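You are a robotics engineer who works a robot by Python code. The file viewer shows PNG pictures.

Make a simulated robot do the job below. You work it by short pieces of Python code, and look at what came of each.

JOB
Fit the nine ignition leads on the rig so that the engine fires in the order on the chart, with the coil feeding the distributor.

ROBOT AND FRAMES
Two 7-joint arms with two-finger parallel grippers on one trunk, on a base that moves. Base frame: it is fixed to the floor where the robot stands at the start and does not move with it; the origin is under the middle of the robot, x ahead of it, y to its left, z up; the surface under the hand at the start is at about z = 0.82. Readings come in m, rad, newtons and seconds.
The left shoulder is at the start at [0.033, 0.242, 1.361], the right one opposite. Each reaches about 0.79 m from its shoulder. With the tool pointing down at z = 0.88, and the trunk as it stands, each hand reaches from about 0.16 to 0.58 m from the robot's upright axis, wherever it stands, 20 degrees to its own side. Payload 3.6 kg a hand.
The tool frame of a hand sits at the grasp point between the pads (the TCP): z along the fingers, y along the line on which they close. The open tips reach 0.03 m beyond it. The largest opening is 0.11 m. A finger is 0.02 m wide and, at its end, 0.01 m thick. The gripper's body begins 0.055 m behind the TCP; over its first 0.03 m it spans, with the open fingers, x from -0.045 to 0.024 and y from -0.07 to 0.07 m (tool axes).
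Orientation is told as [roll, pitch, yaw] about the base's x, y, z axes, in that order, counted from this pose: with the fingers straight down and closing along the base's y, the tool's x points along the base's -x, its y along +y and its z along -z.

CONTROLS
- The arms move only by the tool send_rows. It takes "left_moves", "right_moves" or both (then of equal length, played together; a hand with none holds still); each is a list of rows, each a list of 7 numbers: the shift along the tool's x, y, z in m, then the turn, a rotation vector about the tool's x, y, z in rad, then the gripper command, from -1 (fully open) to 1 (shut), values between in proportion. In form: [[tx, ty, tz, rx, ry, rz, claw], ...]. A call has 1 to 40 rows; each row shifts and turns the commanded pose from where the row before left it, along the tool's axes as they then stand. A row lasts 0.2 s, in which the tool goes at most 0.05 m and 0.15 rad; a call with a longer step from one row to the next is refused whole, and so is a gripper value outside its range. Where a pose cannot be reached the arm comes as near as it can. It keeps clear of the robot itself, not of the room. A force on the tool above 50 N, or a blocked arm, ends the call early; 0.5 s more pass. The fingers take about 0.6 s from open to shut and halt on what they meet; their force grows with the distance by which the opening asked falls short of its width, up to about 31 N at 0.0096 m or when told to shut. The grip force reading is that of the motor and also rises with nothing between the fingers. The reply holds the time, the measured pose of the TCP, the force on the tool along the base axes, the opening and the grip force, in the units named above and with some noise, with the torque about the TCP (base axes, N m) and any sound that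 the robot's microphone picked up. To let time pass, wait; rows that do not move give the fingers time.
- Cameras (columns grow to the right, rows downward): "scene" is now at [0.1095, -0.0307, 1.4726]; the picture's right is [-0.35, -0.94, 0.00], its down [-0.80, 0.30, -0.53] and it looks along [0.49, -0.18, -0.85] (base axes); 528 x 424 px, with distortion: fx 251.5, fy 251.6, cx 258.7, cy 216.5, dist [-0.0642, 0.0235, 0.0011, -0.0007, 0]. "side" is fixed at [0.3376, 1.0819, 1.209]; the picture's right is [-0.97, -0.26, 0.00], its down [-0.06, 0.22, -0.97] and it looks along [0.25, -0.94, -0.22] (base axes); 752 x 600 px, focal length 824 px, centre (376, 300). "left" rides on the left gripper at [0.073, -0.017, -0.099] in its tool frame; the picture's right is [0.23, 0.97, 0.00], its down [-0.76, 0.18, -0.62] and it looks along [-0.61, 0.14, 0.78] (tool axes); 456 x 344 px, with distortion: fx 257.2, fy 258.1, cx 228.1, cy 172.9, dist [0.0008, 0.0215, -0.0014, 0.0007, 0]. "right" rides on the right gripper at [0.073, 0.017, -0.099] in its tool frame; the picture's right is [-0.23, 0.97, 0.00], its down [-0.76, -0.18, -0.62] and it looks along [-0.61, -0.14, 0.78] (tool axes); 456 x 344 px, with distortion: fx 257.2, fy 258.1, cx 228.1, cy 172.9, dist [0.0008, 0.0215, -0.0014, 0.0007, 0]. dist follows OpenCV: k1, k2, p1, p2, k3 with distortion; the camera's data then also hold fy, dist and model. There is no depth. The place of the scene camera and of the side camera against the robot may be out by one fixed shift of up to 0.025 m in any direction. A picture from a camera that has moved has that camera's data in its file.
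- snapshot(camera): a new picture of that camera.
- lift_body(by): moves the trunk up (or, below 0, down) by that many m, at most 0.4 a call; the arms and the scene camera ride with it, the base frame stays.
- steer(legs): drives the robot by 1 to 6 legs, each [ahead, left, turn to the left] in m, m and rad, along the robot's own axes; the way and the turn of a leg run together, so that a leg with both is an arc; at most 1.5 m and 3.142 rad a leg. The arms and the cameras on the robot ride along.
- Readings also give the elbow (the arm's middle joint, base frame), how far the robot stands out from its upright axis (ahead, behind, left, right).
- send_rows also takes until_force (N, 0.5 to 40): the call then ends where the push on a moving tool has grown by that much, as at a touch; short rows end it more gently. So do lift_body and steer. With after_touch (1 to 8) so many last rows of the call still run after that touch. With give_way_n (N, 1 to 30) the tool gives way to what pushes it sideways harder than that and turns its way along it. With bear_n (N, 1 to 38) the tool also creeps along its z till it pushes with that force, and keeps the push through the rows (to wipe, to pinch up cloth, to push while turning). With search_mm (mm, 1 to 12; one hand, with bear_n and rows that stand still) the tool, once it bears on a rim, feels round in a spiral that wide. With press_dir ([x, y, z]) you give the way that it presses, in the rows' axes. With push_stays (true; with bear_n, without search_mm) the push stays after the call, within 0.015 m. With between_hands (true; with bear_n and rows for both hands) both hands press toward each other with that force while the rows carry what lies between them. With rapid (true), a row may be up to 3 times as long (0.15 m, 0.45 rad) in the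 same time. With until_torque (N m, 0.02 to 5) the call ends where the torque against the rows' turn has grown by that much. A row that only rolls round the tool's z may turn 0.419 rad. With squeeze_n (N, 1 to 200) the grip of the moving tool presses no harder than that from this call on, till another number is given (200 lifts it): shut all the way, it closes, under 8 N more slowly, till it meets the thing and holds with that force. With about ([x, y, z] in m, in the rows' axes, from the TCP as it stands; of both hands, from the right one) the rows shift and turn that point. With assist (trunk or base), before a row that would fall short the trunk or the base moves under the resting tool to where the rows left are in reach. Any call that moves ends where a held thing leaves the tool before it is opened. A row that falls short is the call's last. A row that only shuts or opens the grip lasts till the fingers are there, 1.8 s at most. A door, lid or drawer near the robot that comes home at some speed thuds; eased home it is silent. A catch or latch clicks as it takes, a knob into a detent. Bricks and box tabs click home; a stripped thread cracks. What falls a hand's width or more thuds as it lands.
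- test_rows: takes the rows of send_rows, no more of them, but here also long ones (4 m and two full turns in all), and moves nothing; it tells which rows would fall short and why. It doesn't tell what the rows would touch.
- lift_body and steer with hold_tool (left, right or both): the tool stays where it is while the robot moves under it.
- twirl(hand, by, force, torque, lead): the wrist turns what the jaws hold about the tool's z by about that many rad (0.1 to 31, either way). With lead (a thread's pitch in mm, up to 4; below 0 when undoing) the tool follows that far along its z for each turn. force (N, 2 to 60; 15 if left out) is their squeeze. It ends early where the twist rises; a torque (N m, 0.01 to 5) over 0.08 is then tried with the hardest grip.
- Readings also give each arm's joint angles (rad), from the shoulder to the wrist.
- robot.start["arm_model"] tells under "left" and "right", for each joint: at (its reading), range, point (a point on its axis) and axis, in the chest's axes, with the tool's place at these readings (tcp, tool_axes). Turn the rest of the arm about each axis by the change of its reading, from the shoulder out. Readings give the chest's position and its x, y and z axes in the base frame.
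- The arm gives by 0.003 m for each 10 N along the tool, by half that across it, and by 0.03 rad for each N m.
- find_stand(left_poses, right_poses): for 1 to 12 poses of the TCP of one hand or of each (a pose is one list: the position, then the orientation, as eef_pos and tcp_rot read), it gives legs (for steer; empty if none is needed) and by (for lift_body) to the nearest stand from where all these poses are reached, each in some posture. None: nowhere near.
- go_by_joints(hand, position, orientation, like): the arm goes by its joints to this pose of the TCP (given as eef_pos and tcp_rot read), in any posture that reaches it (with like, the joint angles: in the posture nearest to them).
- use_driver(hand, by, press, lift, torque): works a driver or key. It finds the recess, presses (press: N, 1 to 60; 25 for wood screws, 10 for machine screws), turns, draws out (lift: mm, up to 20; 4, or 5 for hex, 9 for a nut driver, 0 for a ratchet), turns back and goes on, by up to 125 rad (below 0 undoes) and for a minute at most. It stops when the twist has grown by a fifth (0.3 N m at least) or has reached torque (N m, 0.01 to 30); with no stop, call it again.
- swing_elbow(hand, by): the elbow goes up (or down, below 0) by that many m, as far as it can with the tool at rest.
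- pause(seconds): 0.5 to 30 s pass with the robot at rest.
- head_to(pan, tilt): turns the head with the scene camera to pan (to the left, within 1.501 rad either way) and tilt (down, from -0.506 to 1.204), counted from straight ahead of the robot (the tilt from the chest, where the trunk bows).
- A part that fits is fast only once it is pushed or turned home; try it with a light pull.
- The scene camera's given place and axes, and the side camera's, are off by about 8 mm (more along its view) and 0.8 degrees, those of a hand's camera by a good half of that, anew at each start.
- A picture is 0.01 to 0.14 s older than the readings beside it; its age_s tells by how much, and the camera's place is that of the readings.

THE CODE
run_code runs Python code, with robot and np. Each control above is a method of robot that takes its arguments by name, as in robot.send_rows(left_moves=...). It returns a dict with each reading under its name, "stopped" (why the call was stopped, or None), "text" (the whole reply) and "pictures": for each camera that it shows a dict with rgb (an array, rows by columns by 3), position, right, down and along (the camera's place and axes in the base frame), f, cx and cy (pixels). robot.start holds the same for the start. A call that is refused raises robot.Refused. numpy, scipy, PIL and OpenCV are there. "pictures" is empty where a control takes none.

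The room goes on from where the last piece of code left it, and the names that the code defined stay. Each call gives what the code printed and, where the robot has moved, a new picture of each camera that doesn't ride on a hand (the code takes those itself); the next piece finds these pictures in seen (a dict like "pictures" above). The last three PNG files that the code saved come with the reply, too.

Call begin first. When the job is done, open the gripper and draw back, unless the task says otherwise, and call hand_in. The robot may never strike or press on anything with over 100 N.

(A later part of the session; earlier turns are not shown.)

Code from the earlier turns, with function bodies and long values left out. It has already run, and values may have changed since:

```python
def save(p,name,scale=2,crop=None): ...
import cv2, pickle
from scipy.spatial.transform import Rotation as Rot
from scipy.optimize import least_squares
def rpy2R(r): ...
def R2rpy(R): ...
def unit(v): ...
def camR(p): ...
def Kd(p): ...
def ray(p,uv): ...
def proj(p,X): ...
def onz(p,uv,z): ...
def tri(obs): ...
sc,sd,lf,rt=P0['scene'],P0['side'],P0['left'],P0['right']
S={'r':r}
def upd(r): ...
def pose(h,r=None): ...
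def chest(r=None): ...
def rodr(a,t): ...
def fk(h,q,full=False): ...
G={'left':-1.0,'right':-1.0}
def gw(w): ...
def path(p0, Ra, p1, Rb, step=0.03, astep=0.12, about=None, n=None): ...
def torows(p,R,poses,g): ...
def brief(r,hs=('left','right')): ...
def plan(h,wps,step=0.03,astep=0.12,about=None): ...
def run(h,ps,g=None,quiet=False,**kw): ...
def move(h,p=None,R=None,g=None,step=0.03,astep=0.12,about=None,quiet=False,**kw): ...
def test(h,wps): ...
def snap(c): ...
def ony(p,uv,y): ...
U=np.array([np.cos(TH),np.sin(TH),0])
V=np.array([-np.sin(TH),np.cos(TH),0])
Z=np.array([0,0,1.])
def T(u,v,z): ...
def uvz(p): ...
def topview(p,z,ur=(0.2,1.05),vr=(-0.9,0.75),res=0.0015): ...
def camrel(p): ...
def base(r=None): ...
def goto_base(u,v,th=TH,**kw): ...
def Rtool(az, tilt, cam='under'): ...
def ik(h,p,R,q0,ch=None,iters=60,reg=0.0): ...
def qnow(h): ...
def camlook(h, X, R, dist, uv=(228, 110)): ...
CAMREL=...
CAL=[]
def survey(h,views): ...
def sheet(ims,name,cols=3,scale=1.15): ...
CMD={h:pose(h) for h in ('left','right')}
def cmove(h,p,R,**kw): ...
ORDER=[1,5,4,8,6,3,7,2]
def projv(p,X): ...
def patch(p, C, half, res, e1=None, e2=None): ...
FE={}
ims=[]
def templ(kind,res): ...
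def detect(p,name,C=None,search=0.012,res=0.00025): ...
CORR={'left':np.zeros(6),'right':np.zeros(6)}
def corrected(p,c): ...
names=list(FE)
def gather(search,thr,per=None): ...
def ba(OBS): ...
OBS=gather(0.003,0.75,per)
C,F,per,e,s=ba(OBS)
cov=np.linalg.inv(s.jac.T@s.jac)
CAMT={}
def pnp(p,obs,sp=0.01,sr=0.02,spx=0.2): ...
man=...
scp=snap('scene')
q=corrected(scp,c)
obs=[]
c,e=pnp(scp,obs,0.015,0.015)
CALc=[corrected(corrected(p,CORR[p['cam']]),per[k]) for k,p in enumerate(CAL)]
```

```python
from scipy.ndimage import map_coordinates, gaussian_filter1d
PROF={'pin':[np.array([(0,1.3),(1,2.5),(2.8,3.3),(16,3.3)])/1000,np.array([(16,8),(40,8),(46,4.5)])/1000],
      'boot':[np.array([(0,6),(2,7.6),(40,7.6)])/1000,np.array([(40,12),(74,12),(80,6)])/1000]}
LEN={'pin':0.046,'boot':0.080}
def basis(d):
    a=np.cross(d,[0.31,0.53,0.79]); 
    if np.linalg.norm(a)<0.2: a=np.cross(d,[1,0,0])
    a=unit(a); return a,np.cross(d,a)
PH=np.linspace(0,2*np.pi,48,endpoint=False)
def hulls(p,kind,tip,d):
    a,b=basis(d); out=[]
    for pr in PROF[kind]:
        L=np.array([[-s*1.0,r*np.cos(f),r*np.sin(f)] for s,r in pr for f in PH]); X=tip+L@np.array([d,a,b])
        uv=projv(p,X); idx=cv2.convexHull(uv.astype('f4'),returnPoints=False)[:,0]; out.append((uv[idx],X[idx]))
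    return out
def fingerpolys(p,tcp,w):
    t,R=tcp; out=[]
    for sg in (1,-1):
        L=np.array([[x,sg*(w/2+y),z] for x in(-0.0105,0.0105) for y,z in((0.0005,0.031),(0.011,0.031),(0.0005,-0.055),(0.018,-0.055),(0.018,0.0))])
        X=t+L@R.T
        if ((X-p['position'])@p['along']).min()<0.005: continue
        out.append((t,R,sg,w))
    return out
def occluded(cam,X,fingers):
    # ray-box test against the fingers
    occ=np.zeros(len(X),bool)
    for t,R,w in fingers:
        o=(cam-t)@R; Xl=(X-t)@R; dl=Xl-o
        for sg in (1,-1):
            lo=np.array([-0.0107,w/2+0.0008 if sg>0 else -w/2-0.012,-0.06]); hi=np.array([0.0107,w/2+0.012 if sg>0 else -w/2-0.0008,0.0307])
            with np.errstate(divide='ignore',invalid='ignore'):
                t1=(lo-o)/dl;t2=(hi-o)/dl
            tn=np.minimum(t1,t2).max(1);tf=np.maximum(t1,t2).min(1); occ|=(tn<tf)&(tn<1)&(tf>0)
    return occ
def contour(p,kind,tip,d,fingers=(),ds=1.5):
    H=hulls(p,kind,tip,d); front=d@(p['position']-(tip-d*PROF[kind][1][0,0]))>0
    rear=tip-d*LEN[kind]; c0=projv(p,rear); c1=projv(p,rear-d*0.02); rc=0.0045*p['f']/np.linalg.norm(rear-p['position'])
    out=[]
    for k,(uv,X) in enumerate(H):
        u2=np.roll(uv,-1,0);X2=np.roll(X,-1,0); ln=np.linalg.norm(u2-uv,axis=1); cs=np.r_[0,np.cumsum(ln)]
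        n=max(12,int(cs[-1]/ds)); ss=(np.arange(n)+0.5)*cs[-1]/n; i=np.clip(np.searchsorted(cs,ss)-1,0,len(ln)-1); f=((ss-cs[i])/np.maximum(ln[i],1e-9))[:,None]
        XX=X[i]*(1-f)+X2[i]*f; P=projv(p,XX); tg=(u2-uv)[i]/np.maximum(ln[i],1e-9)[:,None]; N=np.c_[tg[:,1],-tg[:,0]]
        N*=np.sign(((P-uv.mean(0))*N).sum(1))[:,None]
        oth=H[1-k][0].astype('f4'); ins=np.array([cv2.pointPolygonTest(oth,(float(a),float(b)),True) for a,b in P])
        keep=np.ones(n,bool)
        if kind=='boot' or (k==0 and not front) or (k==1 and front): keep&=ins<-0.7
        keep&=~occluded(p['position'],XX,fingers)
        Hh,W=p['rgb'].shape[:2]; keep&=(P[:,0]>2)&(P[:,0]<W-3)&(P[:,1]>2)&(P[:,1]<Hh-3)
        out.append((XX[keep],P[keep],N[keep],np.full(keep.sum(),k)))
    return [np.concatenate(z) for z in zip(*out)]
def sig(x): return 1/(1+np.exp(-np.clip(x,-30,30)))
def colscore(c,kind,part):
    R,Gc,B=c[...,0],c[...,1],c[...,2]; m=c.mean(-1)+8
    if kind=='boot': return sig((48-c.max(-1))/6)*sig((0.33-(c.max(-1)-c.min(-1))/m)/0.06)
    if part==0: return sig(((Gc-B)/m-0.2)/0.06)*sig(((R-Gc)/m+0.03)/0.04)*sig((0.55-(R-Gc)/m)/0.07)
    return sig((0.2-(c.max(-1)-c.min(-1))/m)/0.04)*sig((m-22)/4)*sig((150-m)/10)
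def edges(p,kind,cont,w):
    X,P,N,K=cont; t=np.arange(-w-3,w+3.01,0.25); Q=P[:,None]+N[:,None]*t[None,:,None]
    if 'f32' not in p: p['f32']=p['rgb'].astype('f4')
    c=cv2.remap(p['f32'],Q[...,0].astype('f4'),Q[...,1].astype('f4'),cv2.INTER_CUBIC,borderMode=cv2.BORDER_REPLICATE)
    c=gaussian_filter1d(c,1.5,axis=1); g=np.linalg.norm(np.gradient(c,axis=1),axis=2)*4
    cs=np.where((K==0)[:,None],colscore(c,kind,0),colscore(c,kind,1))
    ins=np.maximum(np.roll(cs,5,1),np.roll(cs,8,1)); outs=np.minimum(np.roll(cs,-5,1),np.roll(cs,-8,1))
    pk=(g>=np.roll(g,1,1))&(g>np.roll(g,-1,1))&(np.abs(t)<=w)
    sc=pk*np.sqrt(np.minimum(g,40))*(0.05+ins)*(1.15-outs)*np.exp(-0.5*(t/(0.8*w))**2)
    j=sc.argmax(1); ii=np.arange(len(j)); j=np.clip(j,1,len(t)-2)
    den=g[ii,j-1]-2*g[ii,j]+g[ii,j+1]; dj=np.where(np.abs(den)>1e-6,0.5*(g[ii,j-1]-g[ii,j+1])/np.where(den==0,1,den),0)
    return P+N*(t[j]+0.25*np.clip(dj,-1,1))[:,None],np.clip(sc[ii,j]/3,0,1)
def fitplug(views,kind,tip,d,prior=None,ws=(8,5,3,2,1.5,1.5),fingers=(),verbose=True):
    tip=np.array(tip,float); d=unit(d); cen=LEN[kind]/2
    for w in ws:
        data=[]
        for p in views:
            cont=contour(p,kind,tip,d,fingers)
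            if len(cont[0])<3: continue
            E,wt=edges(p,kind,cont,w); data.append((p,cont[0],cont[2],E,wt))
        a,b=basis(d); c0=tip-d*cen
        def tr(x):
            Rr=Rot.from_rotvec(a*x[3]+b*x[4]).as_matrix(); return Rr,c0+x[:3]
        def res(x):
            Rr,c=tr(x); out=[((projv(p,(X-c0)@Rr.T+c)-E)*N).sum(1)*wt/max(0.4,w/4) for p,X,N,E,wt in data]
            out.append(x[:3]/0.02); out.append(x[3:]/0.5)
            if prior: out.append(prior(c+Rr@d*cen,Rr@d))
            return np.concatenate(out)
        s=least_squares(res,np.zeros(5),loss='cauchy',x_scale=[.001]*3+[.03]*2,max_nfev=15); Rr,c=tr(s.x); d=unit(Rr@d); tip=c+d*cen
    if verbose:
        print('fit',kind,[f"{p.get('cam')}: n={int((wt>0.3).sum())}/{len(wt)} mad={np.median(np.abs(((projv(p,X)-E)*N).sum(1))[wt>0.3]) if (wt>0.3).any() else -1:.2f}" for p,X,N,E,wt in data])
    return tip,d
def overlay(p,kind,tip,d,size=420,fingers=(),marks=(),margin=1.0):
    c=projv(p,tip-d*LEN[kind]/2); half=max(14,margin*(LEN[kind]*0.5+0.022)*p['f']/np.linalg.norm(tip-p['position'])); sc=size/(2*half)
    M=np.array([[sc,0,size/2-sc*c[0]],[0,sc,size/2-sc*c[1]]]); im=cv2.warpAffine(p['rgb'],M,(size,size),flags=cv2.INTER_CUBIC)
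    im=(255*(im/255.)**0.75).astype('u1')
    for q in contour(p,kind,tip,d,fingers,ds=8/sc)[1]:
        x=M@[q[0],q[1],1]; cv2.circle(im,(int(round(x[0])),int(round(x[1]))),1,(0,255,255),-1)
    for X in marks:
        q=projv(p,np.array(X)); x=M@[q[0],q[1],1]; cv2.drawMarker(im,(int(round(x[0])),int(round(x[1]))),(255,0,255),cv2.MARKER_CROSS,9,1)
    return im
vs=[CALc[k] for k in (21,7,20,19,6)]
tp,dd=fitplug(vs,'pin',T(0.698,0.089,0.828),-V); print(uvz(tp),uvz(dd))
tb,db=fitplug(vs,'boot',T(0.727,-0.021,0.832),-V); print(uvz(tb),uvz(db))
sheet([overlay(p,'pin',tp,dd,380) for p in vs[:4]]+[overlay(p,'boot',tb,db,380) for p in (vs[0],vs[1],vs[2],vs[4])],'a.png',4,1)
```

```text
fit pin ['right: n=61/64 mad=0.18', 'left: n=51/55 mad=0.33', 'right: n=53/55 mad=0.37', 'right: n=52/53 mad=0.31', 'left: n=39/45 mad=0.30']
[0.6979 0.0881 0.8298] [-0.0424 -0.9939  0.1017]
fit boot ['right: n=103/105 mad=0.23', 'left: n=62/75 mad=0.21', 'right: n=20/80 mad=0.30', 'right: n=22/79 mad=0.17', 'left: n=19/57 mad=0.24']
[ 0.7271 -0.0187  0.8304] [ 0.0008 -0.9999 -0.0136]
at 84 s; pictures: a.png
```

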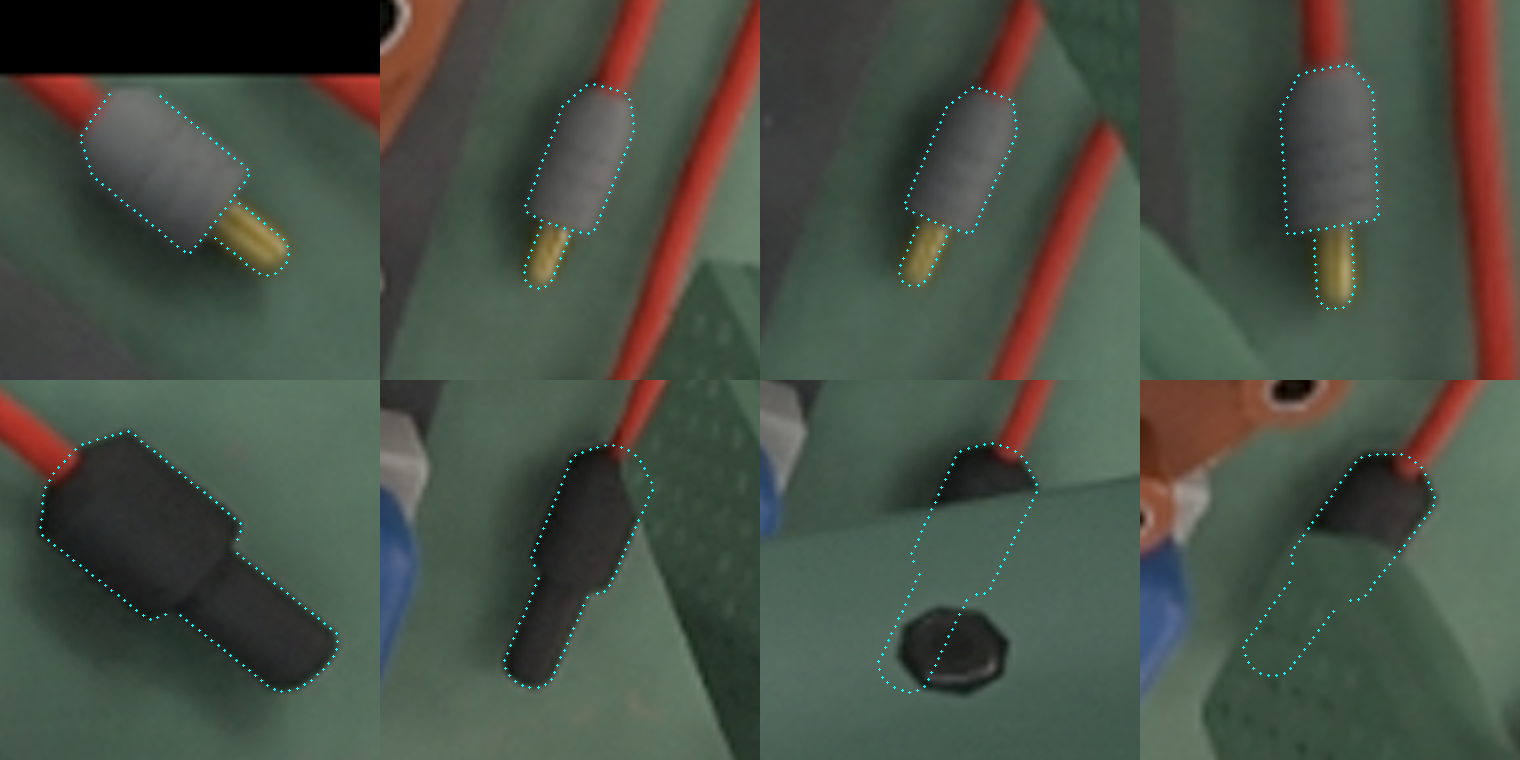

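```python
def blend(h,r,gain):
    p,R=pose(h,r); cp,cR=CMD[h]; e=Rot.from_matrix(cR.T@R).as_rotvec()
    if gain>=1 or np.linalg.norm(p-cp)>0.004 or np.linalg.norm(e)>0.025: CMD[h]=(p,R)
    else: CMD[h]=(cp+gain*(p-cp),cR@Rot.from_rotvec(gain*e).as_matrix())
def resync():
    for h in ('left','right'): CMD[h]=pose(h)
def plan(h,wps,step=0.03,astep=0.12,about=None):
    p,R=CMD[h]; ps=[]
    for q,Q in wps:
        q=p if q is None else np.array(q,float); Q=R if Q is None else Q
        ps+=path(p,R,q,Q,step,astep,about); p,R=q,Q
    return ps
def tst(h,ps,show=True):
    k=max(1,int(np.ceil(len(ps)/38))); sub=ps[k-1::k]
    if sub[-1] is not ps[-1]: sub=sub+[ps[-1]]
    t=robot.test_rows(**{h+'_moves':torows(*CMD[h],sub,G[h])}); ok='every row is in reach' in t['text']
    if show and not ok: print('TEST',h,len(sub),t['text'])
    return ok
def brief(r,hs=('left','right')):
    s=''
    for h in hs:
        s+=f"{h[0].upper()} uvz={uvz(r[h+'_eef_pos'])} F={uvz(r[h+'_contact_force']).round(1)} M={uvz(r[h+'_wrist_torque']).round(2)} w={r[h+'_width']} gf={r[h+'_gripper_force']} q={np.round(r[h+'_joint angles'],2)}\n"
    ex=[l for l in r['text'].split('\n') if not l.startswith(('left_','right_','time_s','trunk travel','robot x','stands out','chest','head pan')) and 'joints allow' not in l]
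    print(s+f"  t={r['time_s']} stopped={r['stopped']} "+' | '.join(ex))
class Halt(Exception): pass
def run(h,ps,g=None,quiet=False,check=True,gain=0.3,**kw):
    if check and not tst(h,ps): raise Halt('not in reach')
    if g is not None: G[h]=g
    rows=torows(*CMD[h],ps,G[h])
    for i in range(0,len(rows),40):
        r=upd(robot.send_rows(**{h+'_moves':rows[i:i+40]},**kw))
        if r['stopped']: break
    CMD[h]=ps[-1]; miss=np.linalg.norm(pose(h)[0]-ps[-1][0])
    blend(h,r,1 if r['stopped'] or 'bear_n' in kw else gain)
    if not quiet or r['stopped'] or miss>0.004: brief(r,(h,))
    if (r['stopped'] or miss>0.008) and not any(k in kw for k in('until_force','bear_n')): raise Halt(f'stopped, miss {miss:.4f}')
    return r
def move(h,p=None,R=None,step=0.03,astep=0.12,about=None,**kw): return run(h,plan(h,[(p,R)],step,astep,about),**kw)
def via(h,wps,step=0.03,astep=0.12,about=None,**kw): return run(h,plan(h,wps,step,astep,about),**kw)
def rel(h,dv,**kw): return move(h,CMD[h][0]+np.array(dv),**kw)
def grip(h,w,n=1,**kw):
    return run(h,[CMD[h]]*n,g=(1.0 if w==0 else gw(w)),check=False,gain=0,**kw)
def both(lw,rw,step=0.03,astep=0.12,quiet=False,check=True):
    # lw, rw: equal-length lists of (p,R)
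    P={'left':[],'right':[]}; c=dict(CMD)
    for a,b in zip(lw,rw):
        tg={}
        for h,(q,Q) in (('left',a),('right',b)): tg[h]=(c[h][0] if q is None else np.array(q,float),c[h][1] if Q is None else Q)
        n=max(len(path(*c[h],*tg[h],step,astep)) for h in tg)
        for h in tg: P[h]+=path(*c[h],*tg[h],n=n)
        c=tg
    rows={h:torows(*CMD[h],P[h],G[h]) for h in P}
    if check:
        k=max(1,int(np.ceil(len(P['left'])/38)))
        t=robot.test_rows(**{h+'_moves':torows(*CMD[h],P[h][k-1::k]+[P[h][-1]],G[h]) for h in P})
        if 'every row is in reach' not in t['text']: print('TEST',t['text']); raise Halt('not in reach')
    for i in range(0,len(rows['left']),40):
        r=upd(robot.send_rows(left_moves=rows['left'][i:i+40],right_moves=rows['right'][i:i+40]))
        if r['stopped']: break
    miss=0
    for h in P: CMD[h]=P[h][-1]; miss=max(miss,np.linalg.norm(pose(h)[0]-P[h][-1][0])); blend(h,r,1 if r['stopped'] else 0.3)
    if not quiet or r['stopped'] or miss>0.004: brief(r)
    if r['stopped'] or miss>0.008: raise Halt(f'stopped, miss {miss}')
    return r
def wait(s=0.5): return upd(robot.pause(seconds=s))
def look(c,fix=False,thr=0.8):
    p=snap(c); q=corrected(p,CORR[c])
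    if c in CAMT: q['tcp']=(q['position']-camR(q)@CAMT[c][1].T@CAMT[c][0],camR(q)@CAMT[c][1].T); q['w']=S['r'][c+'_width']
    if fix:
        obs=[]
        for n in names:
            if (FE[n]-q['position'])@q['along']<0.05: continue
            d=detect(q,n,search=0.004)
            if d and d[1]>thr: obs.append((n,d[0]))
        if len(obs)>=2:
            cc,e=pnp(q,obs,0.0007 if c!='scene' else 0.002,0.001 if c!='scene' else 0.003,0.1); q=corrected(q,cc)
            print(c,'fix',[o[0] for o in obs],(cc[:3]*1000).round(1),'maxerr',np.abs(e).max().round(2))
            if c in CAMT: q['tcp']=(q['position']-camR(q)@CAMT[c][1].T@CAMT[c][0],camR(q)@CAMT[c][1].T)
    return q
CMD['left']=pose('left')
SD=corrected(sd,CORR['side'])
r=move('left',T(0.42,0.45,1.0),Rtool(-14,0))
wait(); p1=look('left',True)
ty,dy=fitplug([p1,SD],'pin',T(0.415,0.455,0.828),T(-1,0.26,0)); print(uvz(ty),uvz(dy))
save(p1,'a.png',2); sheet([overlay(p,'pin',ty,dy) for p in (p1,SD)],'b.png',2,1)
```

```text
L uvz=[0.4188 0.4508 0.9985] F=[ 0.1 -1.1 -0.4] M=[ 0.   -0.02  0.02] w=0.1101 gf=0.0 q=[ 1.3   1.18 -1.43  2.21  1.93 -1.82  1.35]
  t=85.6 stopped=None 
fit pin ['left: n=67/83 mad=0.31', 'None: n=73/79 mad=0.30']
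[0.4059 0.4677 0.8269] [-0.9503  0.3107 -0.0185]
at 86 s; pictures: scene, side, a.png, b.png
```

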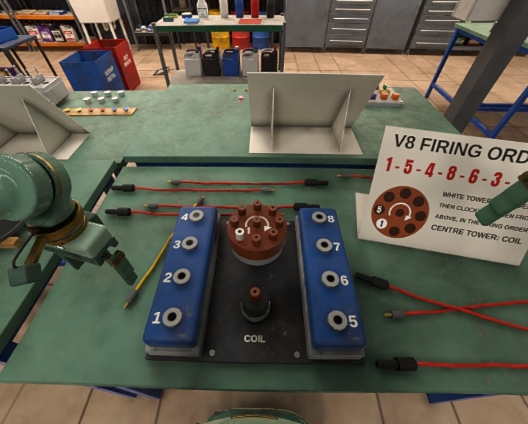

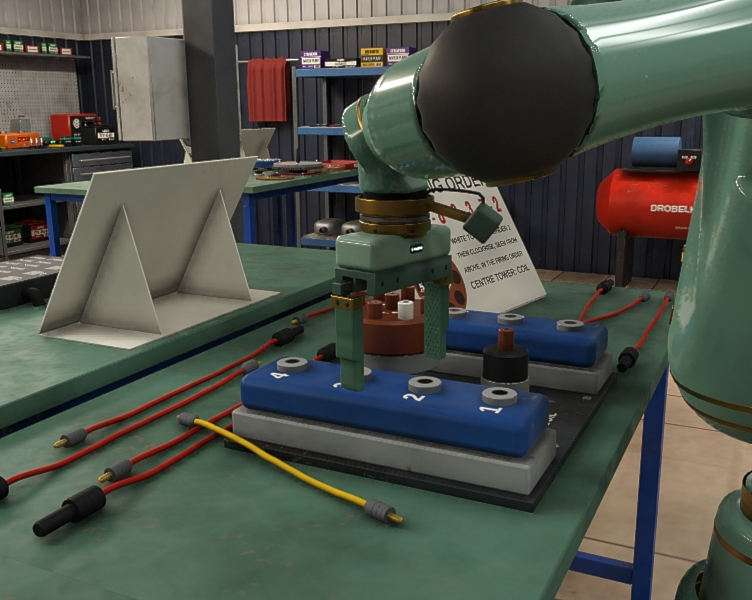

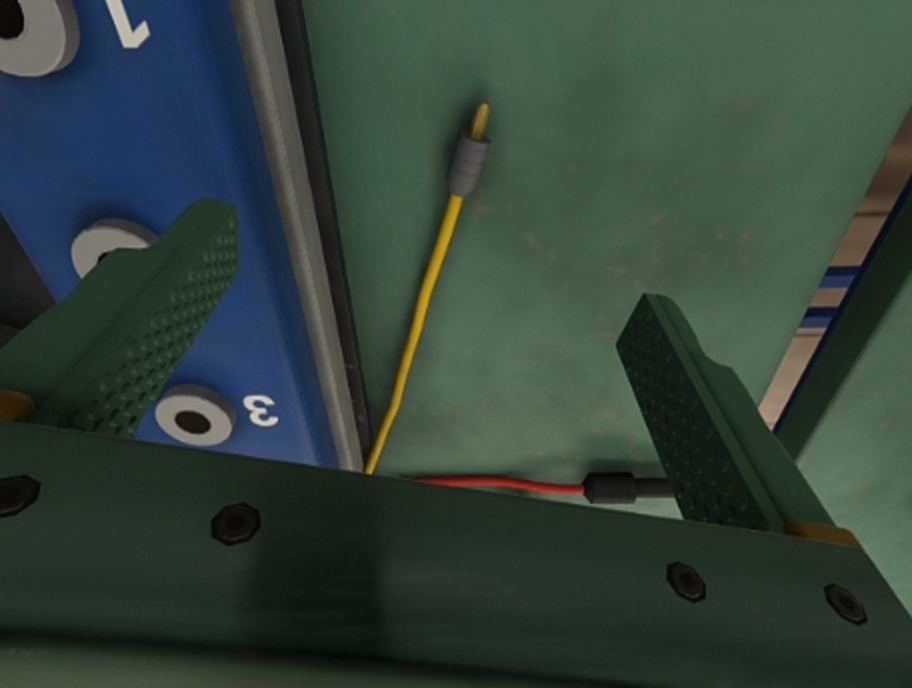

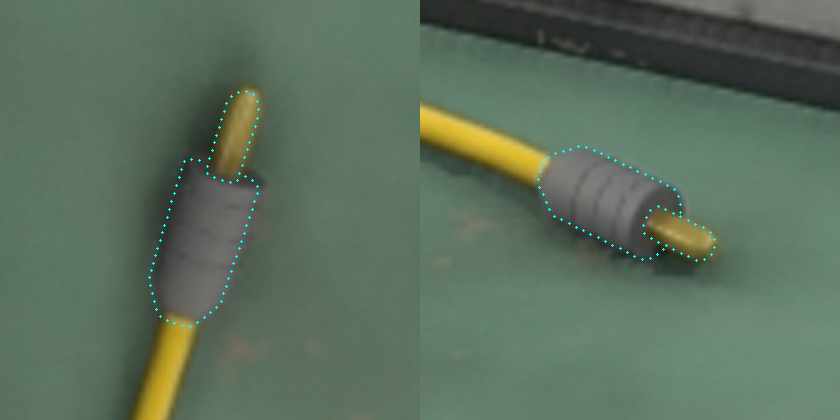

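```python
def azof(d): x=uvz(d); return np.degrees(np.arctan2(x[1],x[0]))
def pickpose(kind,tip,d,tilt,cam='top',sg=None,clear=0.0015,roll=0,zt=0.8195):
    sg=sg or {'pin':0.029,'boot':0.058}[kind]
    R=Rtool(azof(d),tilt,cam); dh=unit([d[0],d[1],0]); c=tip-d*sg
    R=Rot.from_rotvec(dh*np.radians(roll)).as_matrix()@R
    t=np.radians(tilt); z=zt+clear+0.03*np.cos(t)+0.01*abs(np.sin(t))
    p=np.array([c[0],c[1],z]); ss=np.arange(-0.08,0.08,0.0002)
    if roll:
        p=c+Rot.from_rotvec(dh*np.radians(roll)).as_matrix()@(p-c); R0_=Rtool(azof(d),tilt,cam)
    L=(c+ss[:,None]*dh-p)@R; ins=(np.abs(L[:,0])<=0.01)&(L[:,2]<=0.03)
    m=ss[ins].mean(); print('contact length',round(ins.sum()*0.2,1),'mm')
    return p-dh*m,R
p,R=pickpose('pin',ty,dy,15)
print(uvz(p))
grip('left',0.04,quiet=True)
move('left',p+Z*0.05,R)
move('left',p+Z*0.01,R,quiet=True)
r=move('left',p,R,step=0.003,until_force=5)
wait(); p1=look('left'); s1=look('side')
sheet([overlay(q,'pin',ty,dy,500,margin=1.5) for q in (p1,s1)],'b.png',2,1)
```

```text
contact length 20.8 mm
[0.4398 0.4566 0.8526]
L uvz=[0.4419 0.4569 0.9017] F=[ 0.6  0.5 -0.8] M=[ 0.01  0.   -0.01] w=0.0405 gf=0.0 q=[ 1.19  0.94 -1.52  1.8   1.95 -1.86  1.16]
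  t=88.8 stopped=None 
L uvz=[0.4415 0.4555 0.8522] F=[-1.  -0.4  0.1] M=[0.   0.03 0.02] w=0.0405 gf=0.2 q=[ 1.09  0.89 -1.52  1.7   1.83 -1.76  1.07]
  t=91.0 stopped=None
at 92 s; pictures: scene, side, b.png
```

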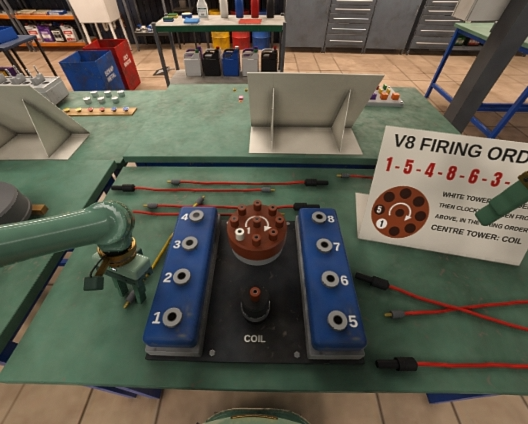

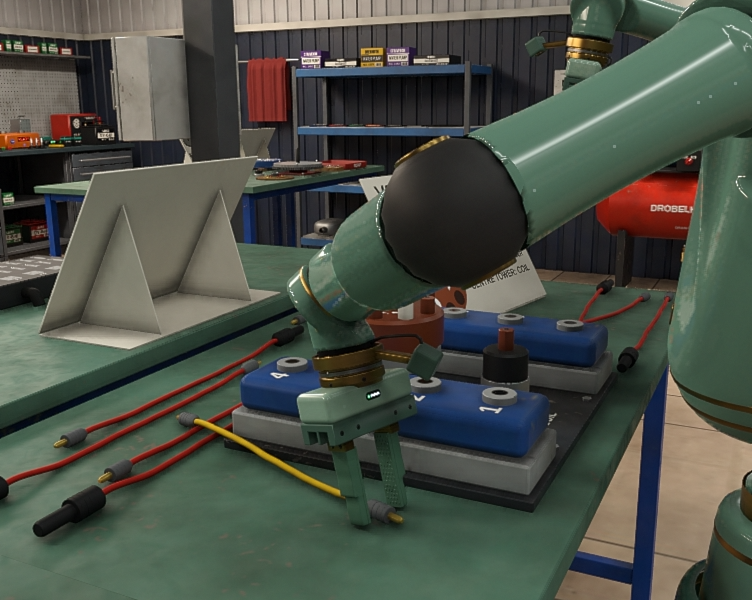

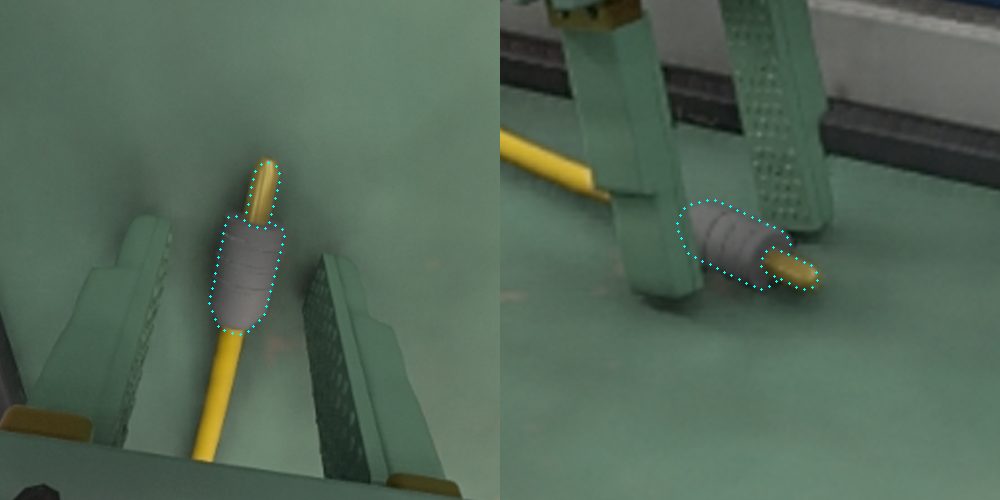

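```python
grip('left',0)
rel('left',T(0.02,0.02,0.12))
wait(); s1=look('side')
rel('left',T(0.06,0.0,0.12))
wait(); s2=look('side')
rel('left',T(0.0,0.03,0.14))
wait(); s3=look('side')
sheet([s1['rgb'],s2['rgb']],'a.png',2,1)
```

```text
L uvz=[0.4411 0.4555 0.8526] F=[ 0.5 -0.2 -0.2] M=[-0.01  0.03  0.03] w=0.0146 gf=30.7 q=[ 1.09  0.89 -1.52  1.7   1.83 -1.76  1.07]
  t=92.2 stopped=None 
L uvz=[0.4607 0.4767 0.9722] F=[ 0.4 -0.2 -0.5] M=[-0.01  0.02 -0.03] w=0.0146 gf=31.4 q=[ 1.36  1.   -1.52  1.82  2.17 -2.03  1.19]
  t=93.8 stopped=None 
L uvz=[0.5206 0.4771 1.092 ] F=[-0.1 -0.7 -1. ] M=[0.   0.03 0.  ] w=0.0146 gf=30.9 q=[ 1.7   0.88 -1.58  1.6   2.55 -2.32  1.26]
  t=96.2 stopped=None 
TEST left 5 left hand would fall short: row 5 (row 5: joint 5 at its end (1 is at the shoulder); short by 0.027 m and 0.0 rad; another posture of the arm reaches the last pose; with assist the robot looks for a place from which the rows are in reach)
Traceback (most recent call last):
  File "code20", line 7, in <module>
    rel('left',T(0.0,0.03,0.14))
    ~~~^^^^^^^^^^^^^^^^^^^^^^^^^
  File "code18", line 41, in rel
    def rel(h,dv,**kw): return move(h,CMD[h][0]+np.array(dv),**kw)
                               ~~~~^^^^^^^^^^^^^^^^^^^^^^^^^^^^^^^
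  File "code18", line 39, in move
    def move(h,p=None,R=None,step=0.03,astep=0.12,about=None,**kw): return run(h,plan(h,[(p,R)],step,astep,about),**kw)
                                                                           ~~~^^^^^^^^^^^^^^^^^^^^^^^^^^^^^^^^^^^^^^^^^
  File "code18", line 28, in run
    if check and not tst(h,ps): raise Halt('not in reach')
                                ^^^^^^^^^^^^^^^^^^^^^^^^^^
Halt: not in reach
at 97 s; pictures: scene, side
```

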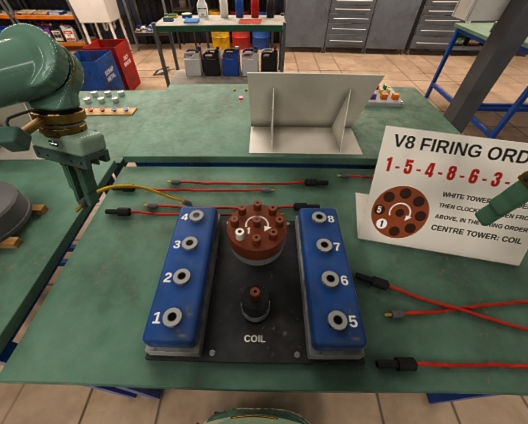

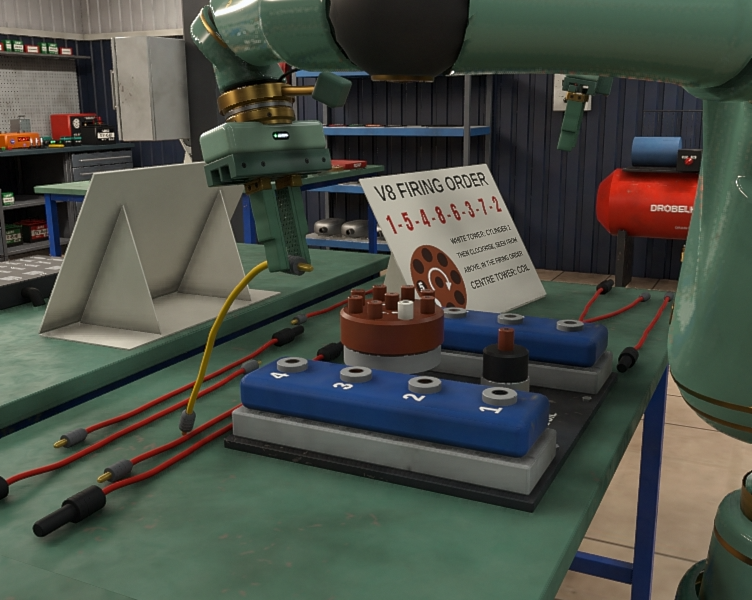

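```python
wait(1.0); s1=look('side'); c1=look('scene',True); p1=look('left')
tp,dp=fitplug([s1,p1],'pin',pose('left')[0]+(ty-p),dy,fingers=[(*p1['tcp'],0.016)]); print(uvz(tp),uvz(dp))
X,e=tri([(s1,(186,421)),(c1,(188,203))]); print(uvz(X),e)
tq,dq=fitplug([s1,c1],'pin',X-Z*0.025,T(0.2,-0.05,-1)); print(uvz(tq),uvz(dq))
sheet([overlay(s1,'pin',tp,dp),overlay(p1,'pin',tp,dp),overlay(s1,'pin',tq,dq),overlay(c1,'pin',tq,dq)],'b.png',4,0.9)
nrm=unit(np.cross(Z,tq-tp)); e1=unit(np.cross(nrm,Z))
im,XX=patch(s1,(tp+tq)/2,0.17,0.0004,Z,e1); save(im,'a.png',1)
def cablemask(rgb,col='red'):
    c=rgb.astype('f4');R,Gc,B=c[...,0],c[...,1],c[...,2]
    return ((R>1.9*Gc)&(R>70)&(Gc<1.6*B+10)) if col=='red' else ((R>1.7*B)&(Gc>1.5*B)&(R>Gc)&(R>90))
m=cablemask(im,'y'); YP=XX[m]; print(len(YP))
```

```text
scene fix ['t1', 'coil', 'w1', 'w5', 'w2', 'w6', 'w3', 'w7', 'w4', 'w8'] [-0.4 -0.1 -0.1] maxerr 0.1
fit pin ['side: n=48/58 mad=0.58', 'left: n=145/149 mad=0.24']
[0.4861 0.4886 1.0673] [-0.9544  0.2984 -0.0083]
[0.7278 0.3819 0.8403] [1.3, 1.3]
fit pin ['side: n=41/48 mad=0.16', 'scene: n=12/19 mad=0.09']
[0.7387 0.3764 0.8208] [ 0.4993 -0.3075 -0.81  ]
14089
at 98 s; pictures: scene, side, b.png, a.png
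```

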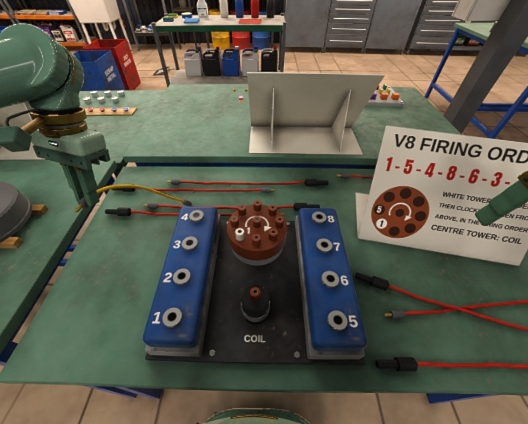

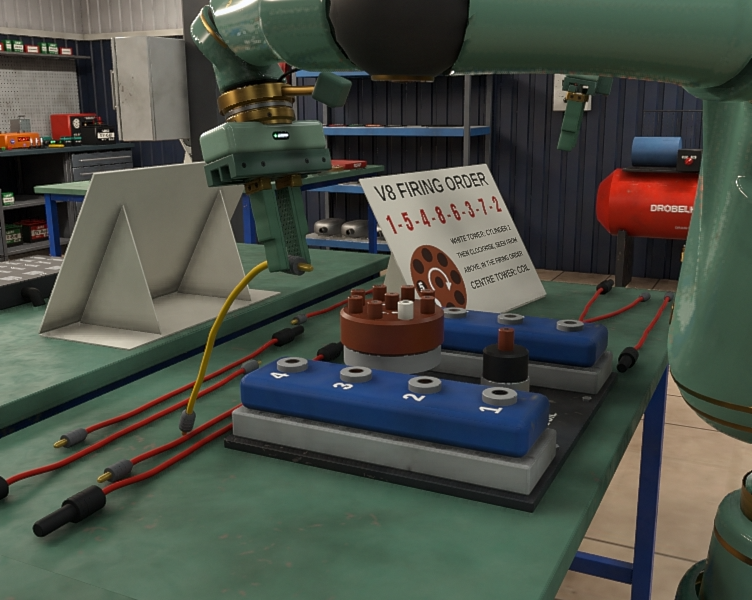

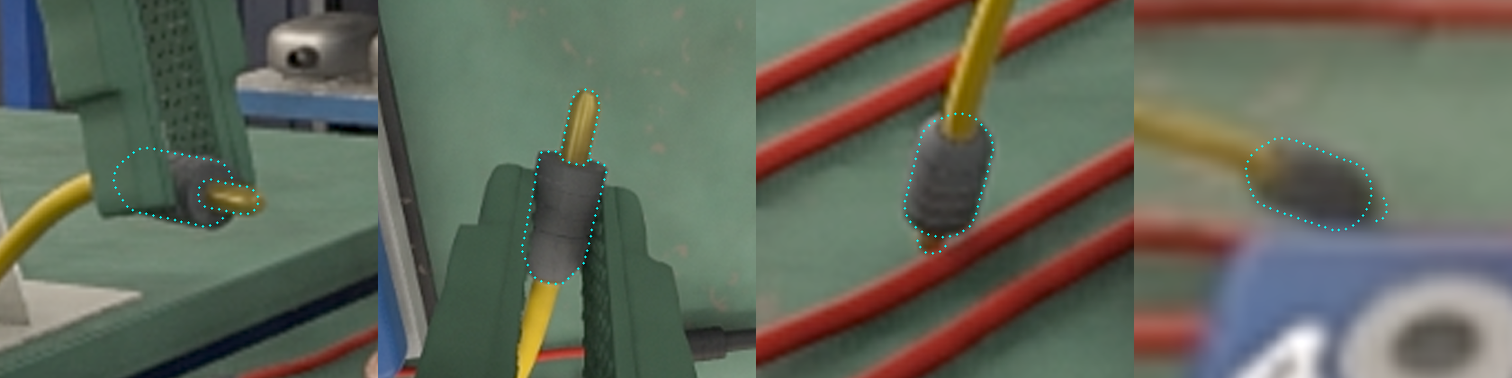

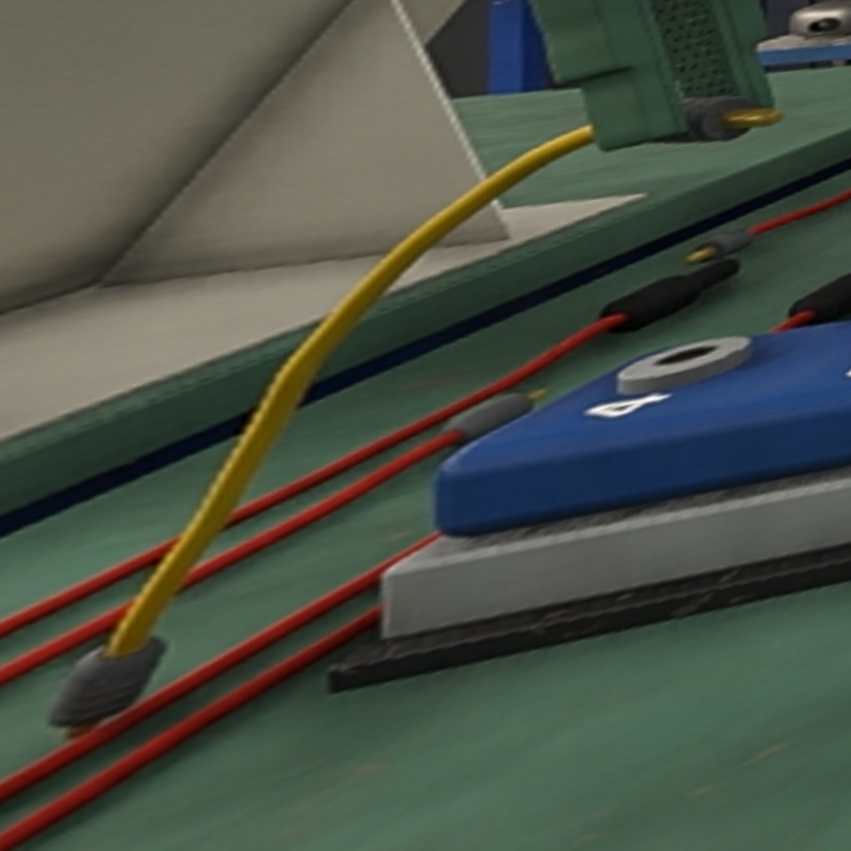

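```python
def lift(by,**kw):
    r=upd(robot.lift_body(by=by,**kw)); resync(); print('chest',uvz(r['chest position']),'tilt',r['chest axes'][0][2],'stopped',r['stopped']); return r
lift(0.1); brief(S['r'])
ims=[]
for i in range(8):
    s1=look('side'); ims.append(s1['rgb'][130:430,130:380]); wait(0.5)
sheet(ims,'a.png',4,1.5)
```

```text
chest [0.0756 0.1618 1.3597] tilt -0.0379 stopped None
L uvz=[0.5209 0.4755 1.1905] F=[-0.6 -0.4 -0.4] M=[0.01 0.05 0.01] w=0.0146 gf=30.5 q=[ 1.83  0.82 -1.85  1.51  2.53 -2.11  1.07]
R uvz=[ 0.421  -0.2003  1.2704] F=[ 0.2 -0.8 -0.3] M=[-0.03 -0.01 -0.01] w=0.1098 gf=0.0 q=[ 1.48  1.39 -1.08  2.17 -2.24  2.16 -0.15]
  t=99.7 stopped=None
at 106 s; pictures: scene, side, a.png
```

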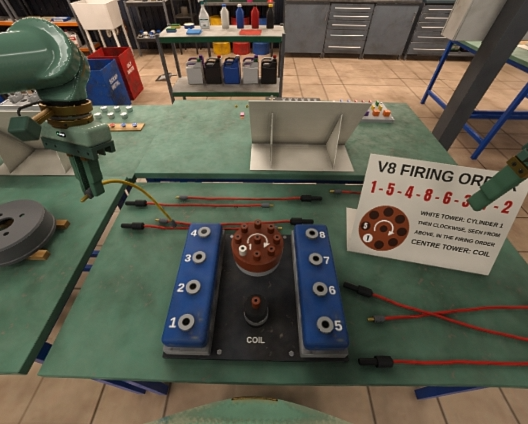

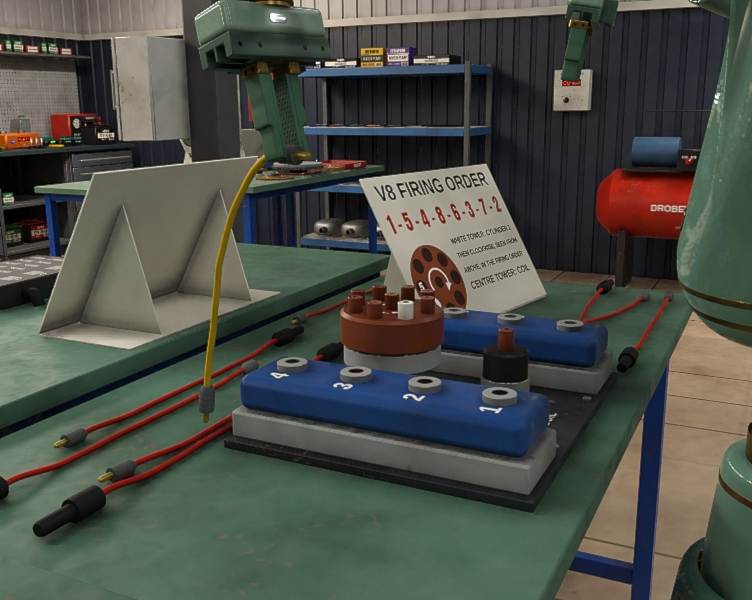

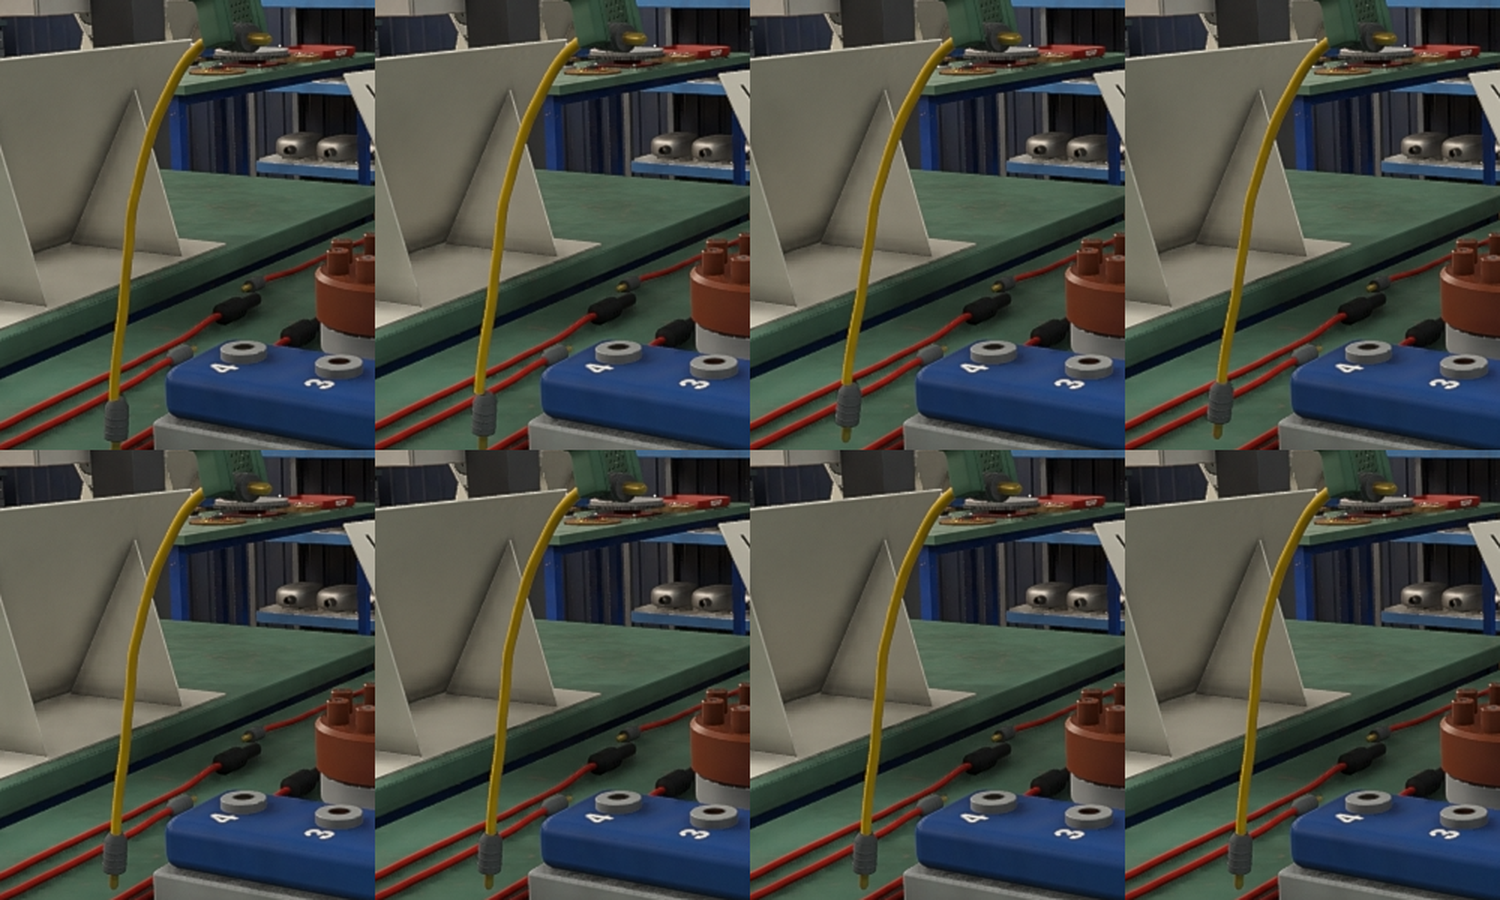

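```python
s1=look('side'); c1=look('scene',True)
X,e=tri([(s1,(206.5,400)),(c1,(174,221))]); print(uvz(X),e)
tq,dq=fitplug([s1,c1],'pin',X-Z*0.028,-Z); print(uvz(tq),uvz(dq), 'offset from tcp',uvz(tq-CMD['left'][0]))
Ry=Rtool(180,15,'top')
move('left',T(0.50,0.555,1.19),Ry); wait(2)
via('left',[(T(0.50,0.555,1.155),Ry),(T(0.44,0.555,1.10),Ry),(T(0.38,0.555,1.0),Ry),(T(0.33,0.555,0.90),Ry)],step=0.02)
```

```text
scene fix ['t1', 'w1', 'w5', 'w2', 'w6', 'w3', 'w7', 'w4', 'w8'] [0.1 0.3 0. ] maxerr 0.04
[0.6636 0.4254 0.8945] [2.6, 2.6]
fit pin ['side: n=59/66 mad=0.22', 'scene: n=13/19 mad=0.15']
[0.6627 0.4278 0.8677] [ 0.1665 -0.052  -0.9847] offset from tcp [ 0.1417 -0.0477 -0.3228]
L uvz=[0.4996 0.5562 1.1907] F=[-0.6  0.3 -0.1] M=[0.01 0.01 0.04] w=0.0146 gf=31.0 q=[ 1.87  1.01 -1.9   1.49  2.56 -2.12  1.17]
  t=107.1 stopped=None 
L uvz=[0.3288 0.5548 0.9007] F=[ 0.7  0.1 -0.1] M=[-0.02  0.02 -0.01] w=0.0146 gf=31.0 q=[ 1.18  1.18 -2.    1.77  1.7  -1.2   0.99]
  t=114.1 stopped=None
at 114 s; pictures: scene, side
```

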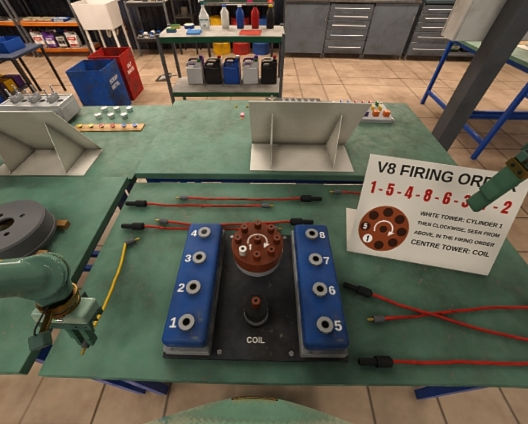

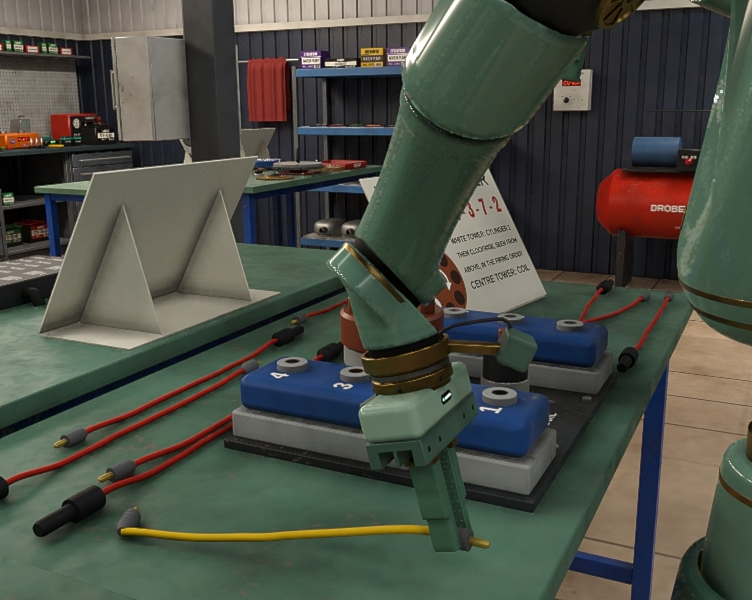

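```python
move('left',T(0.33,0.555,0.8535),Ry,step=0.01,until_force=5)
grip('left',0.04,quiet=True)
rel('left',Z*0.2,quiet=True)
move('left',T(0.45,0.5,1.08),Rtool(-45,10))
lift(-0.1,hold_tool='both')
wait(); p1=look('left'); c1=look('scene',True)
topview(c1,0.827,(0.22,1.0),(-0.75,0.72),0.001).save('a.png')
```

```text
L uvz=[0.3292 0.5568 0.8537] F=[-0.1  0.8  0.2] M=[ 0.03 -0.   -0.03] w=0.0146 gf=30.5 q=[ 1.07  1.07 -1.99  1.61  1.67 -1.08  0.92]
  t=116.3 stopped=None 
L uvz=[0.4506 0.4997 1.0798] F=[-0.3  0.4  0.2] M=[-0.01  0.01 -0.01] w=0.0395 gf=0.1 q=[ 1.49  1.29 -1.74  2.03  1.8  -1.36  0.36]
  t=121.0 stopped=None 
chest [0.0921 0.1615 1.2637] tilt -0.0876 stopped None
scene fix ['t1', 'coil', 'w1', 'w5', 'w2', 'w6', 'w3', 'w7', 'w4', 'w8'] [-0.4 -0.2 -0.1] maxerr 0.1
at 124 s; pictures: scene, side, a.png
```

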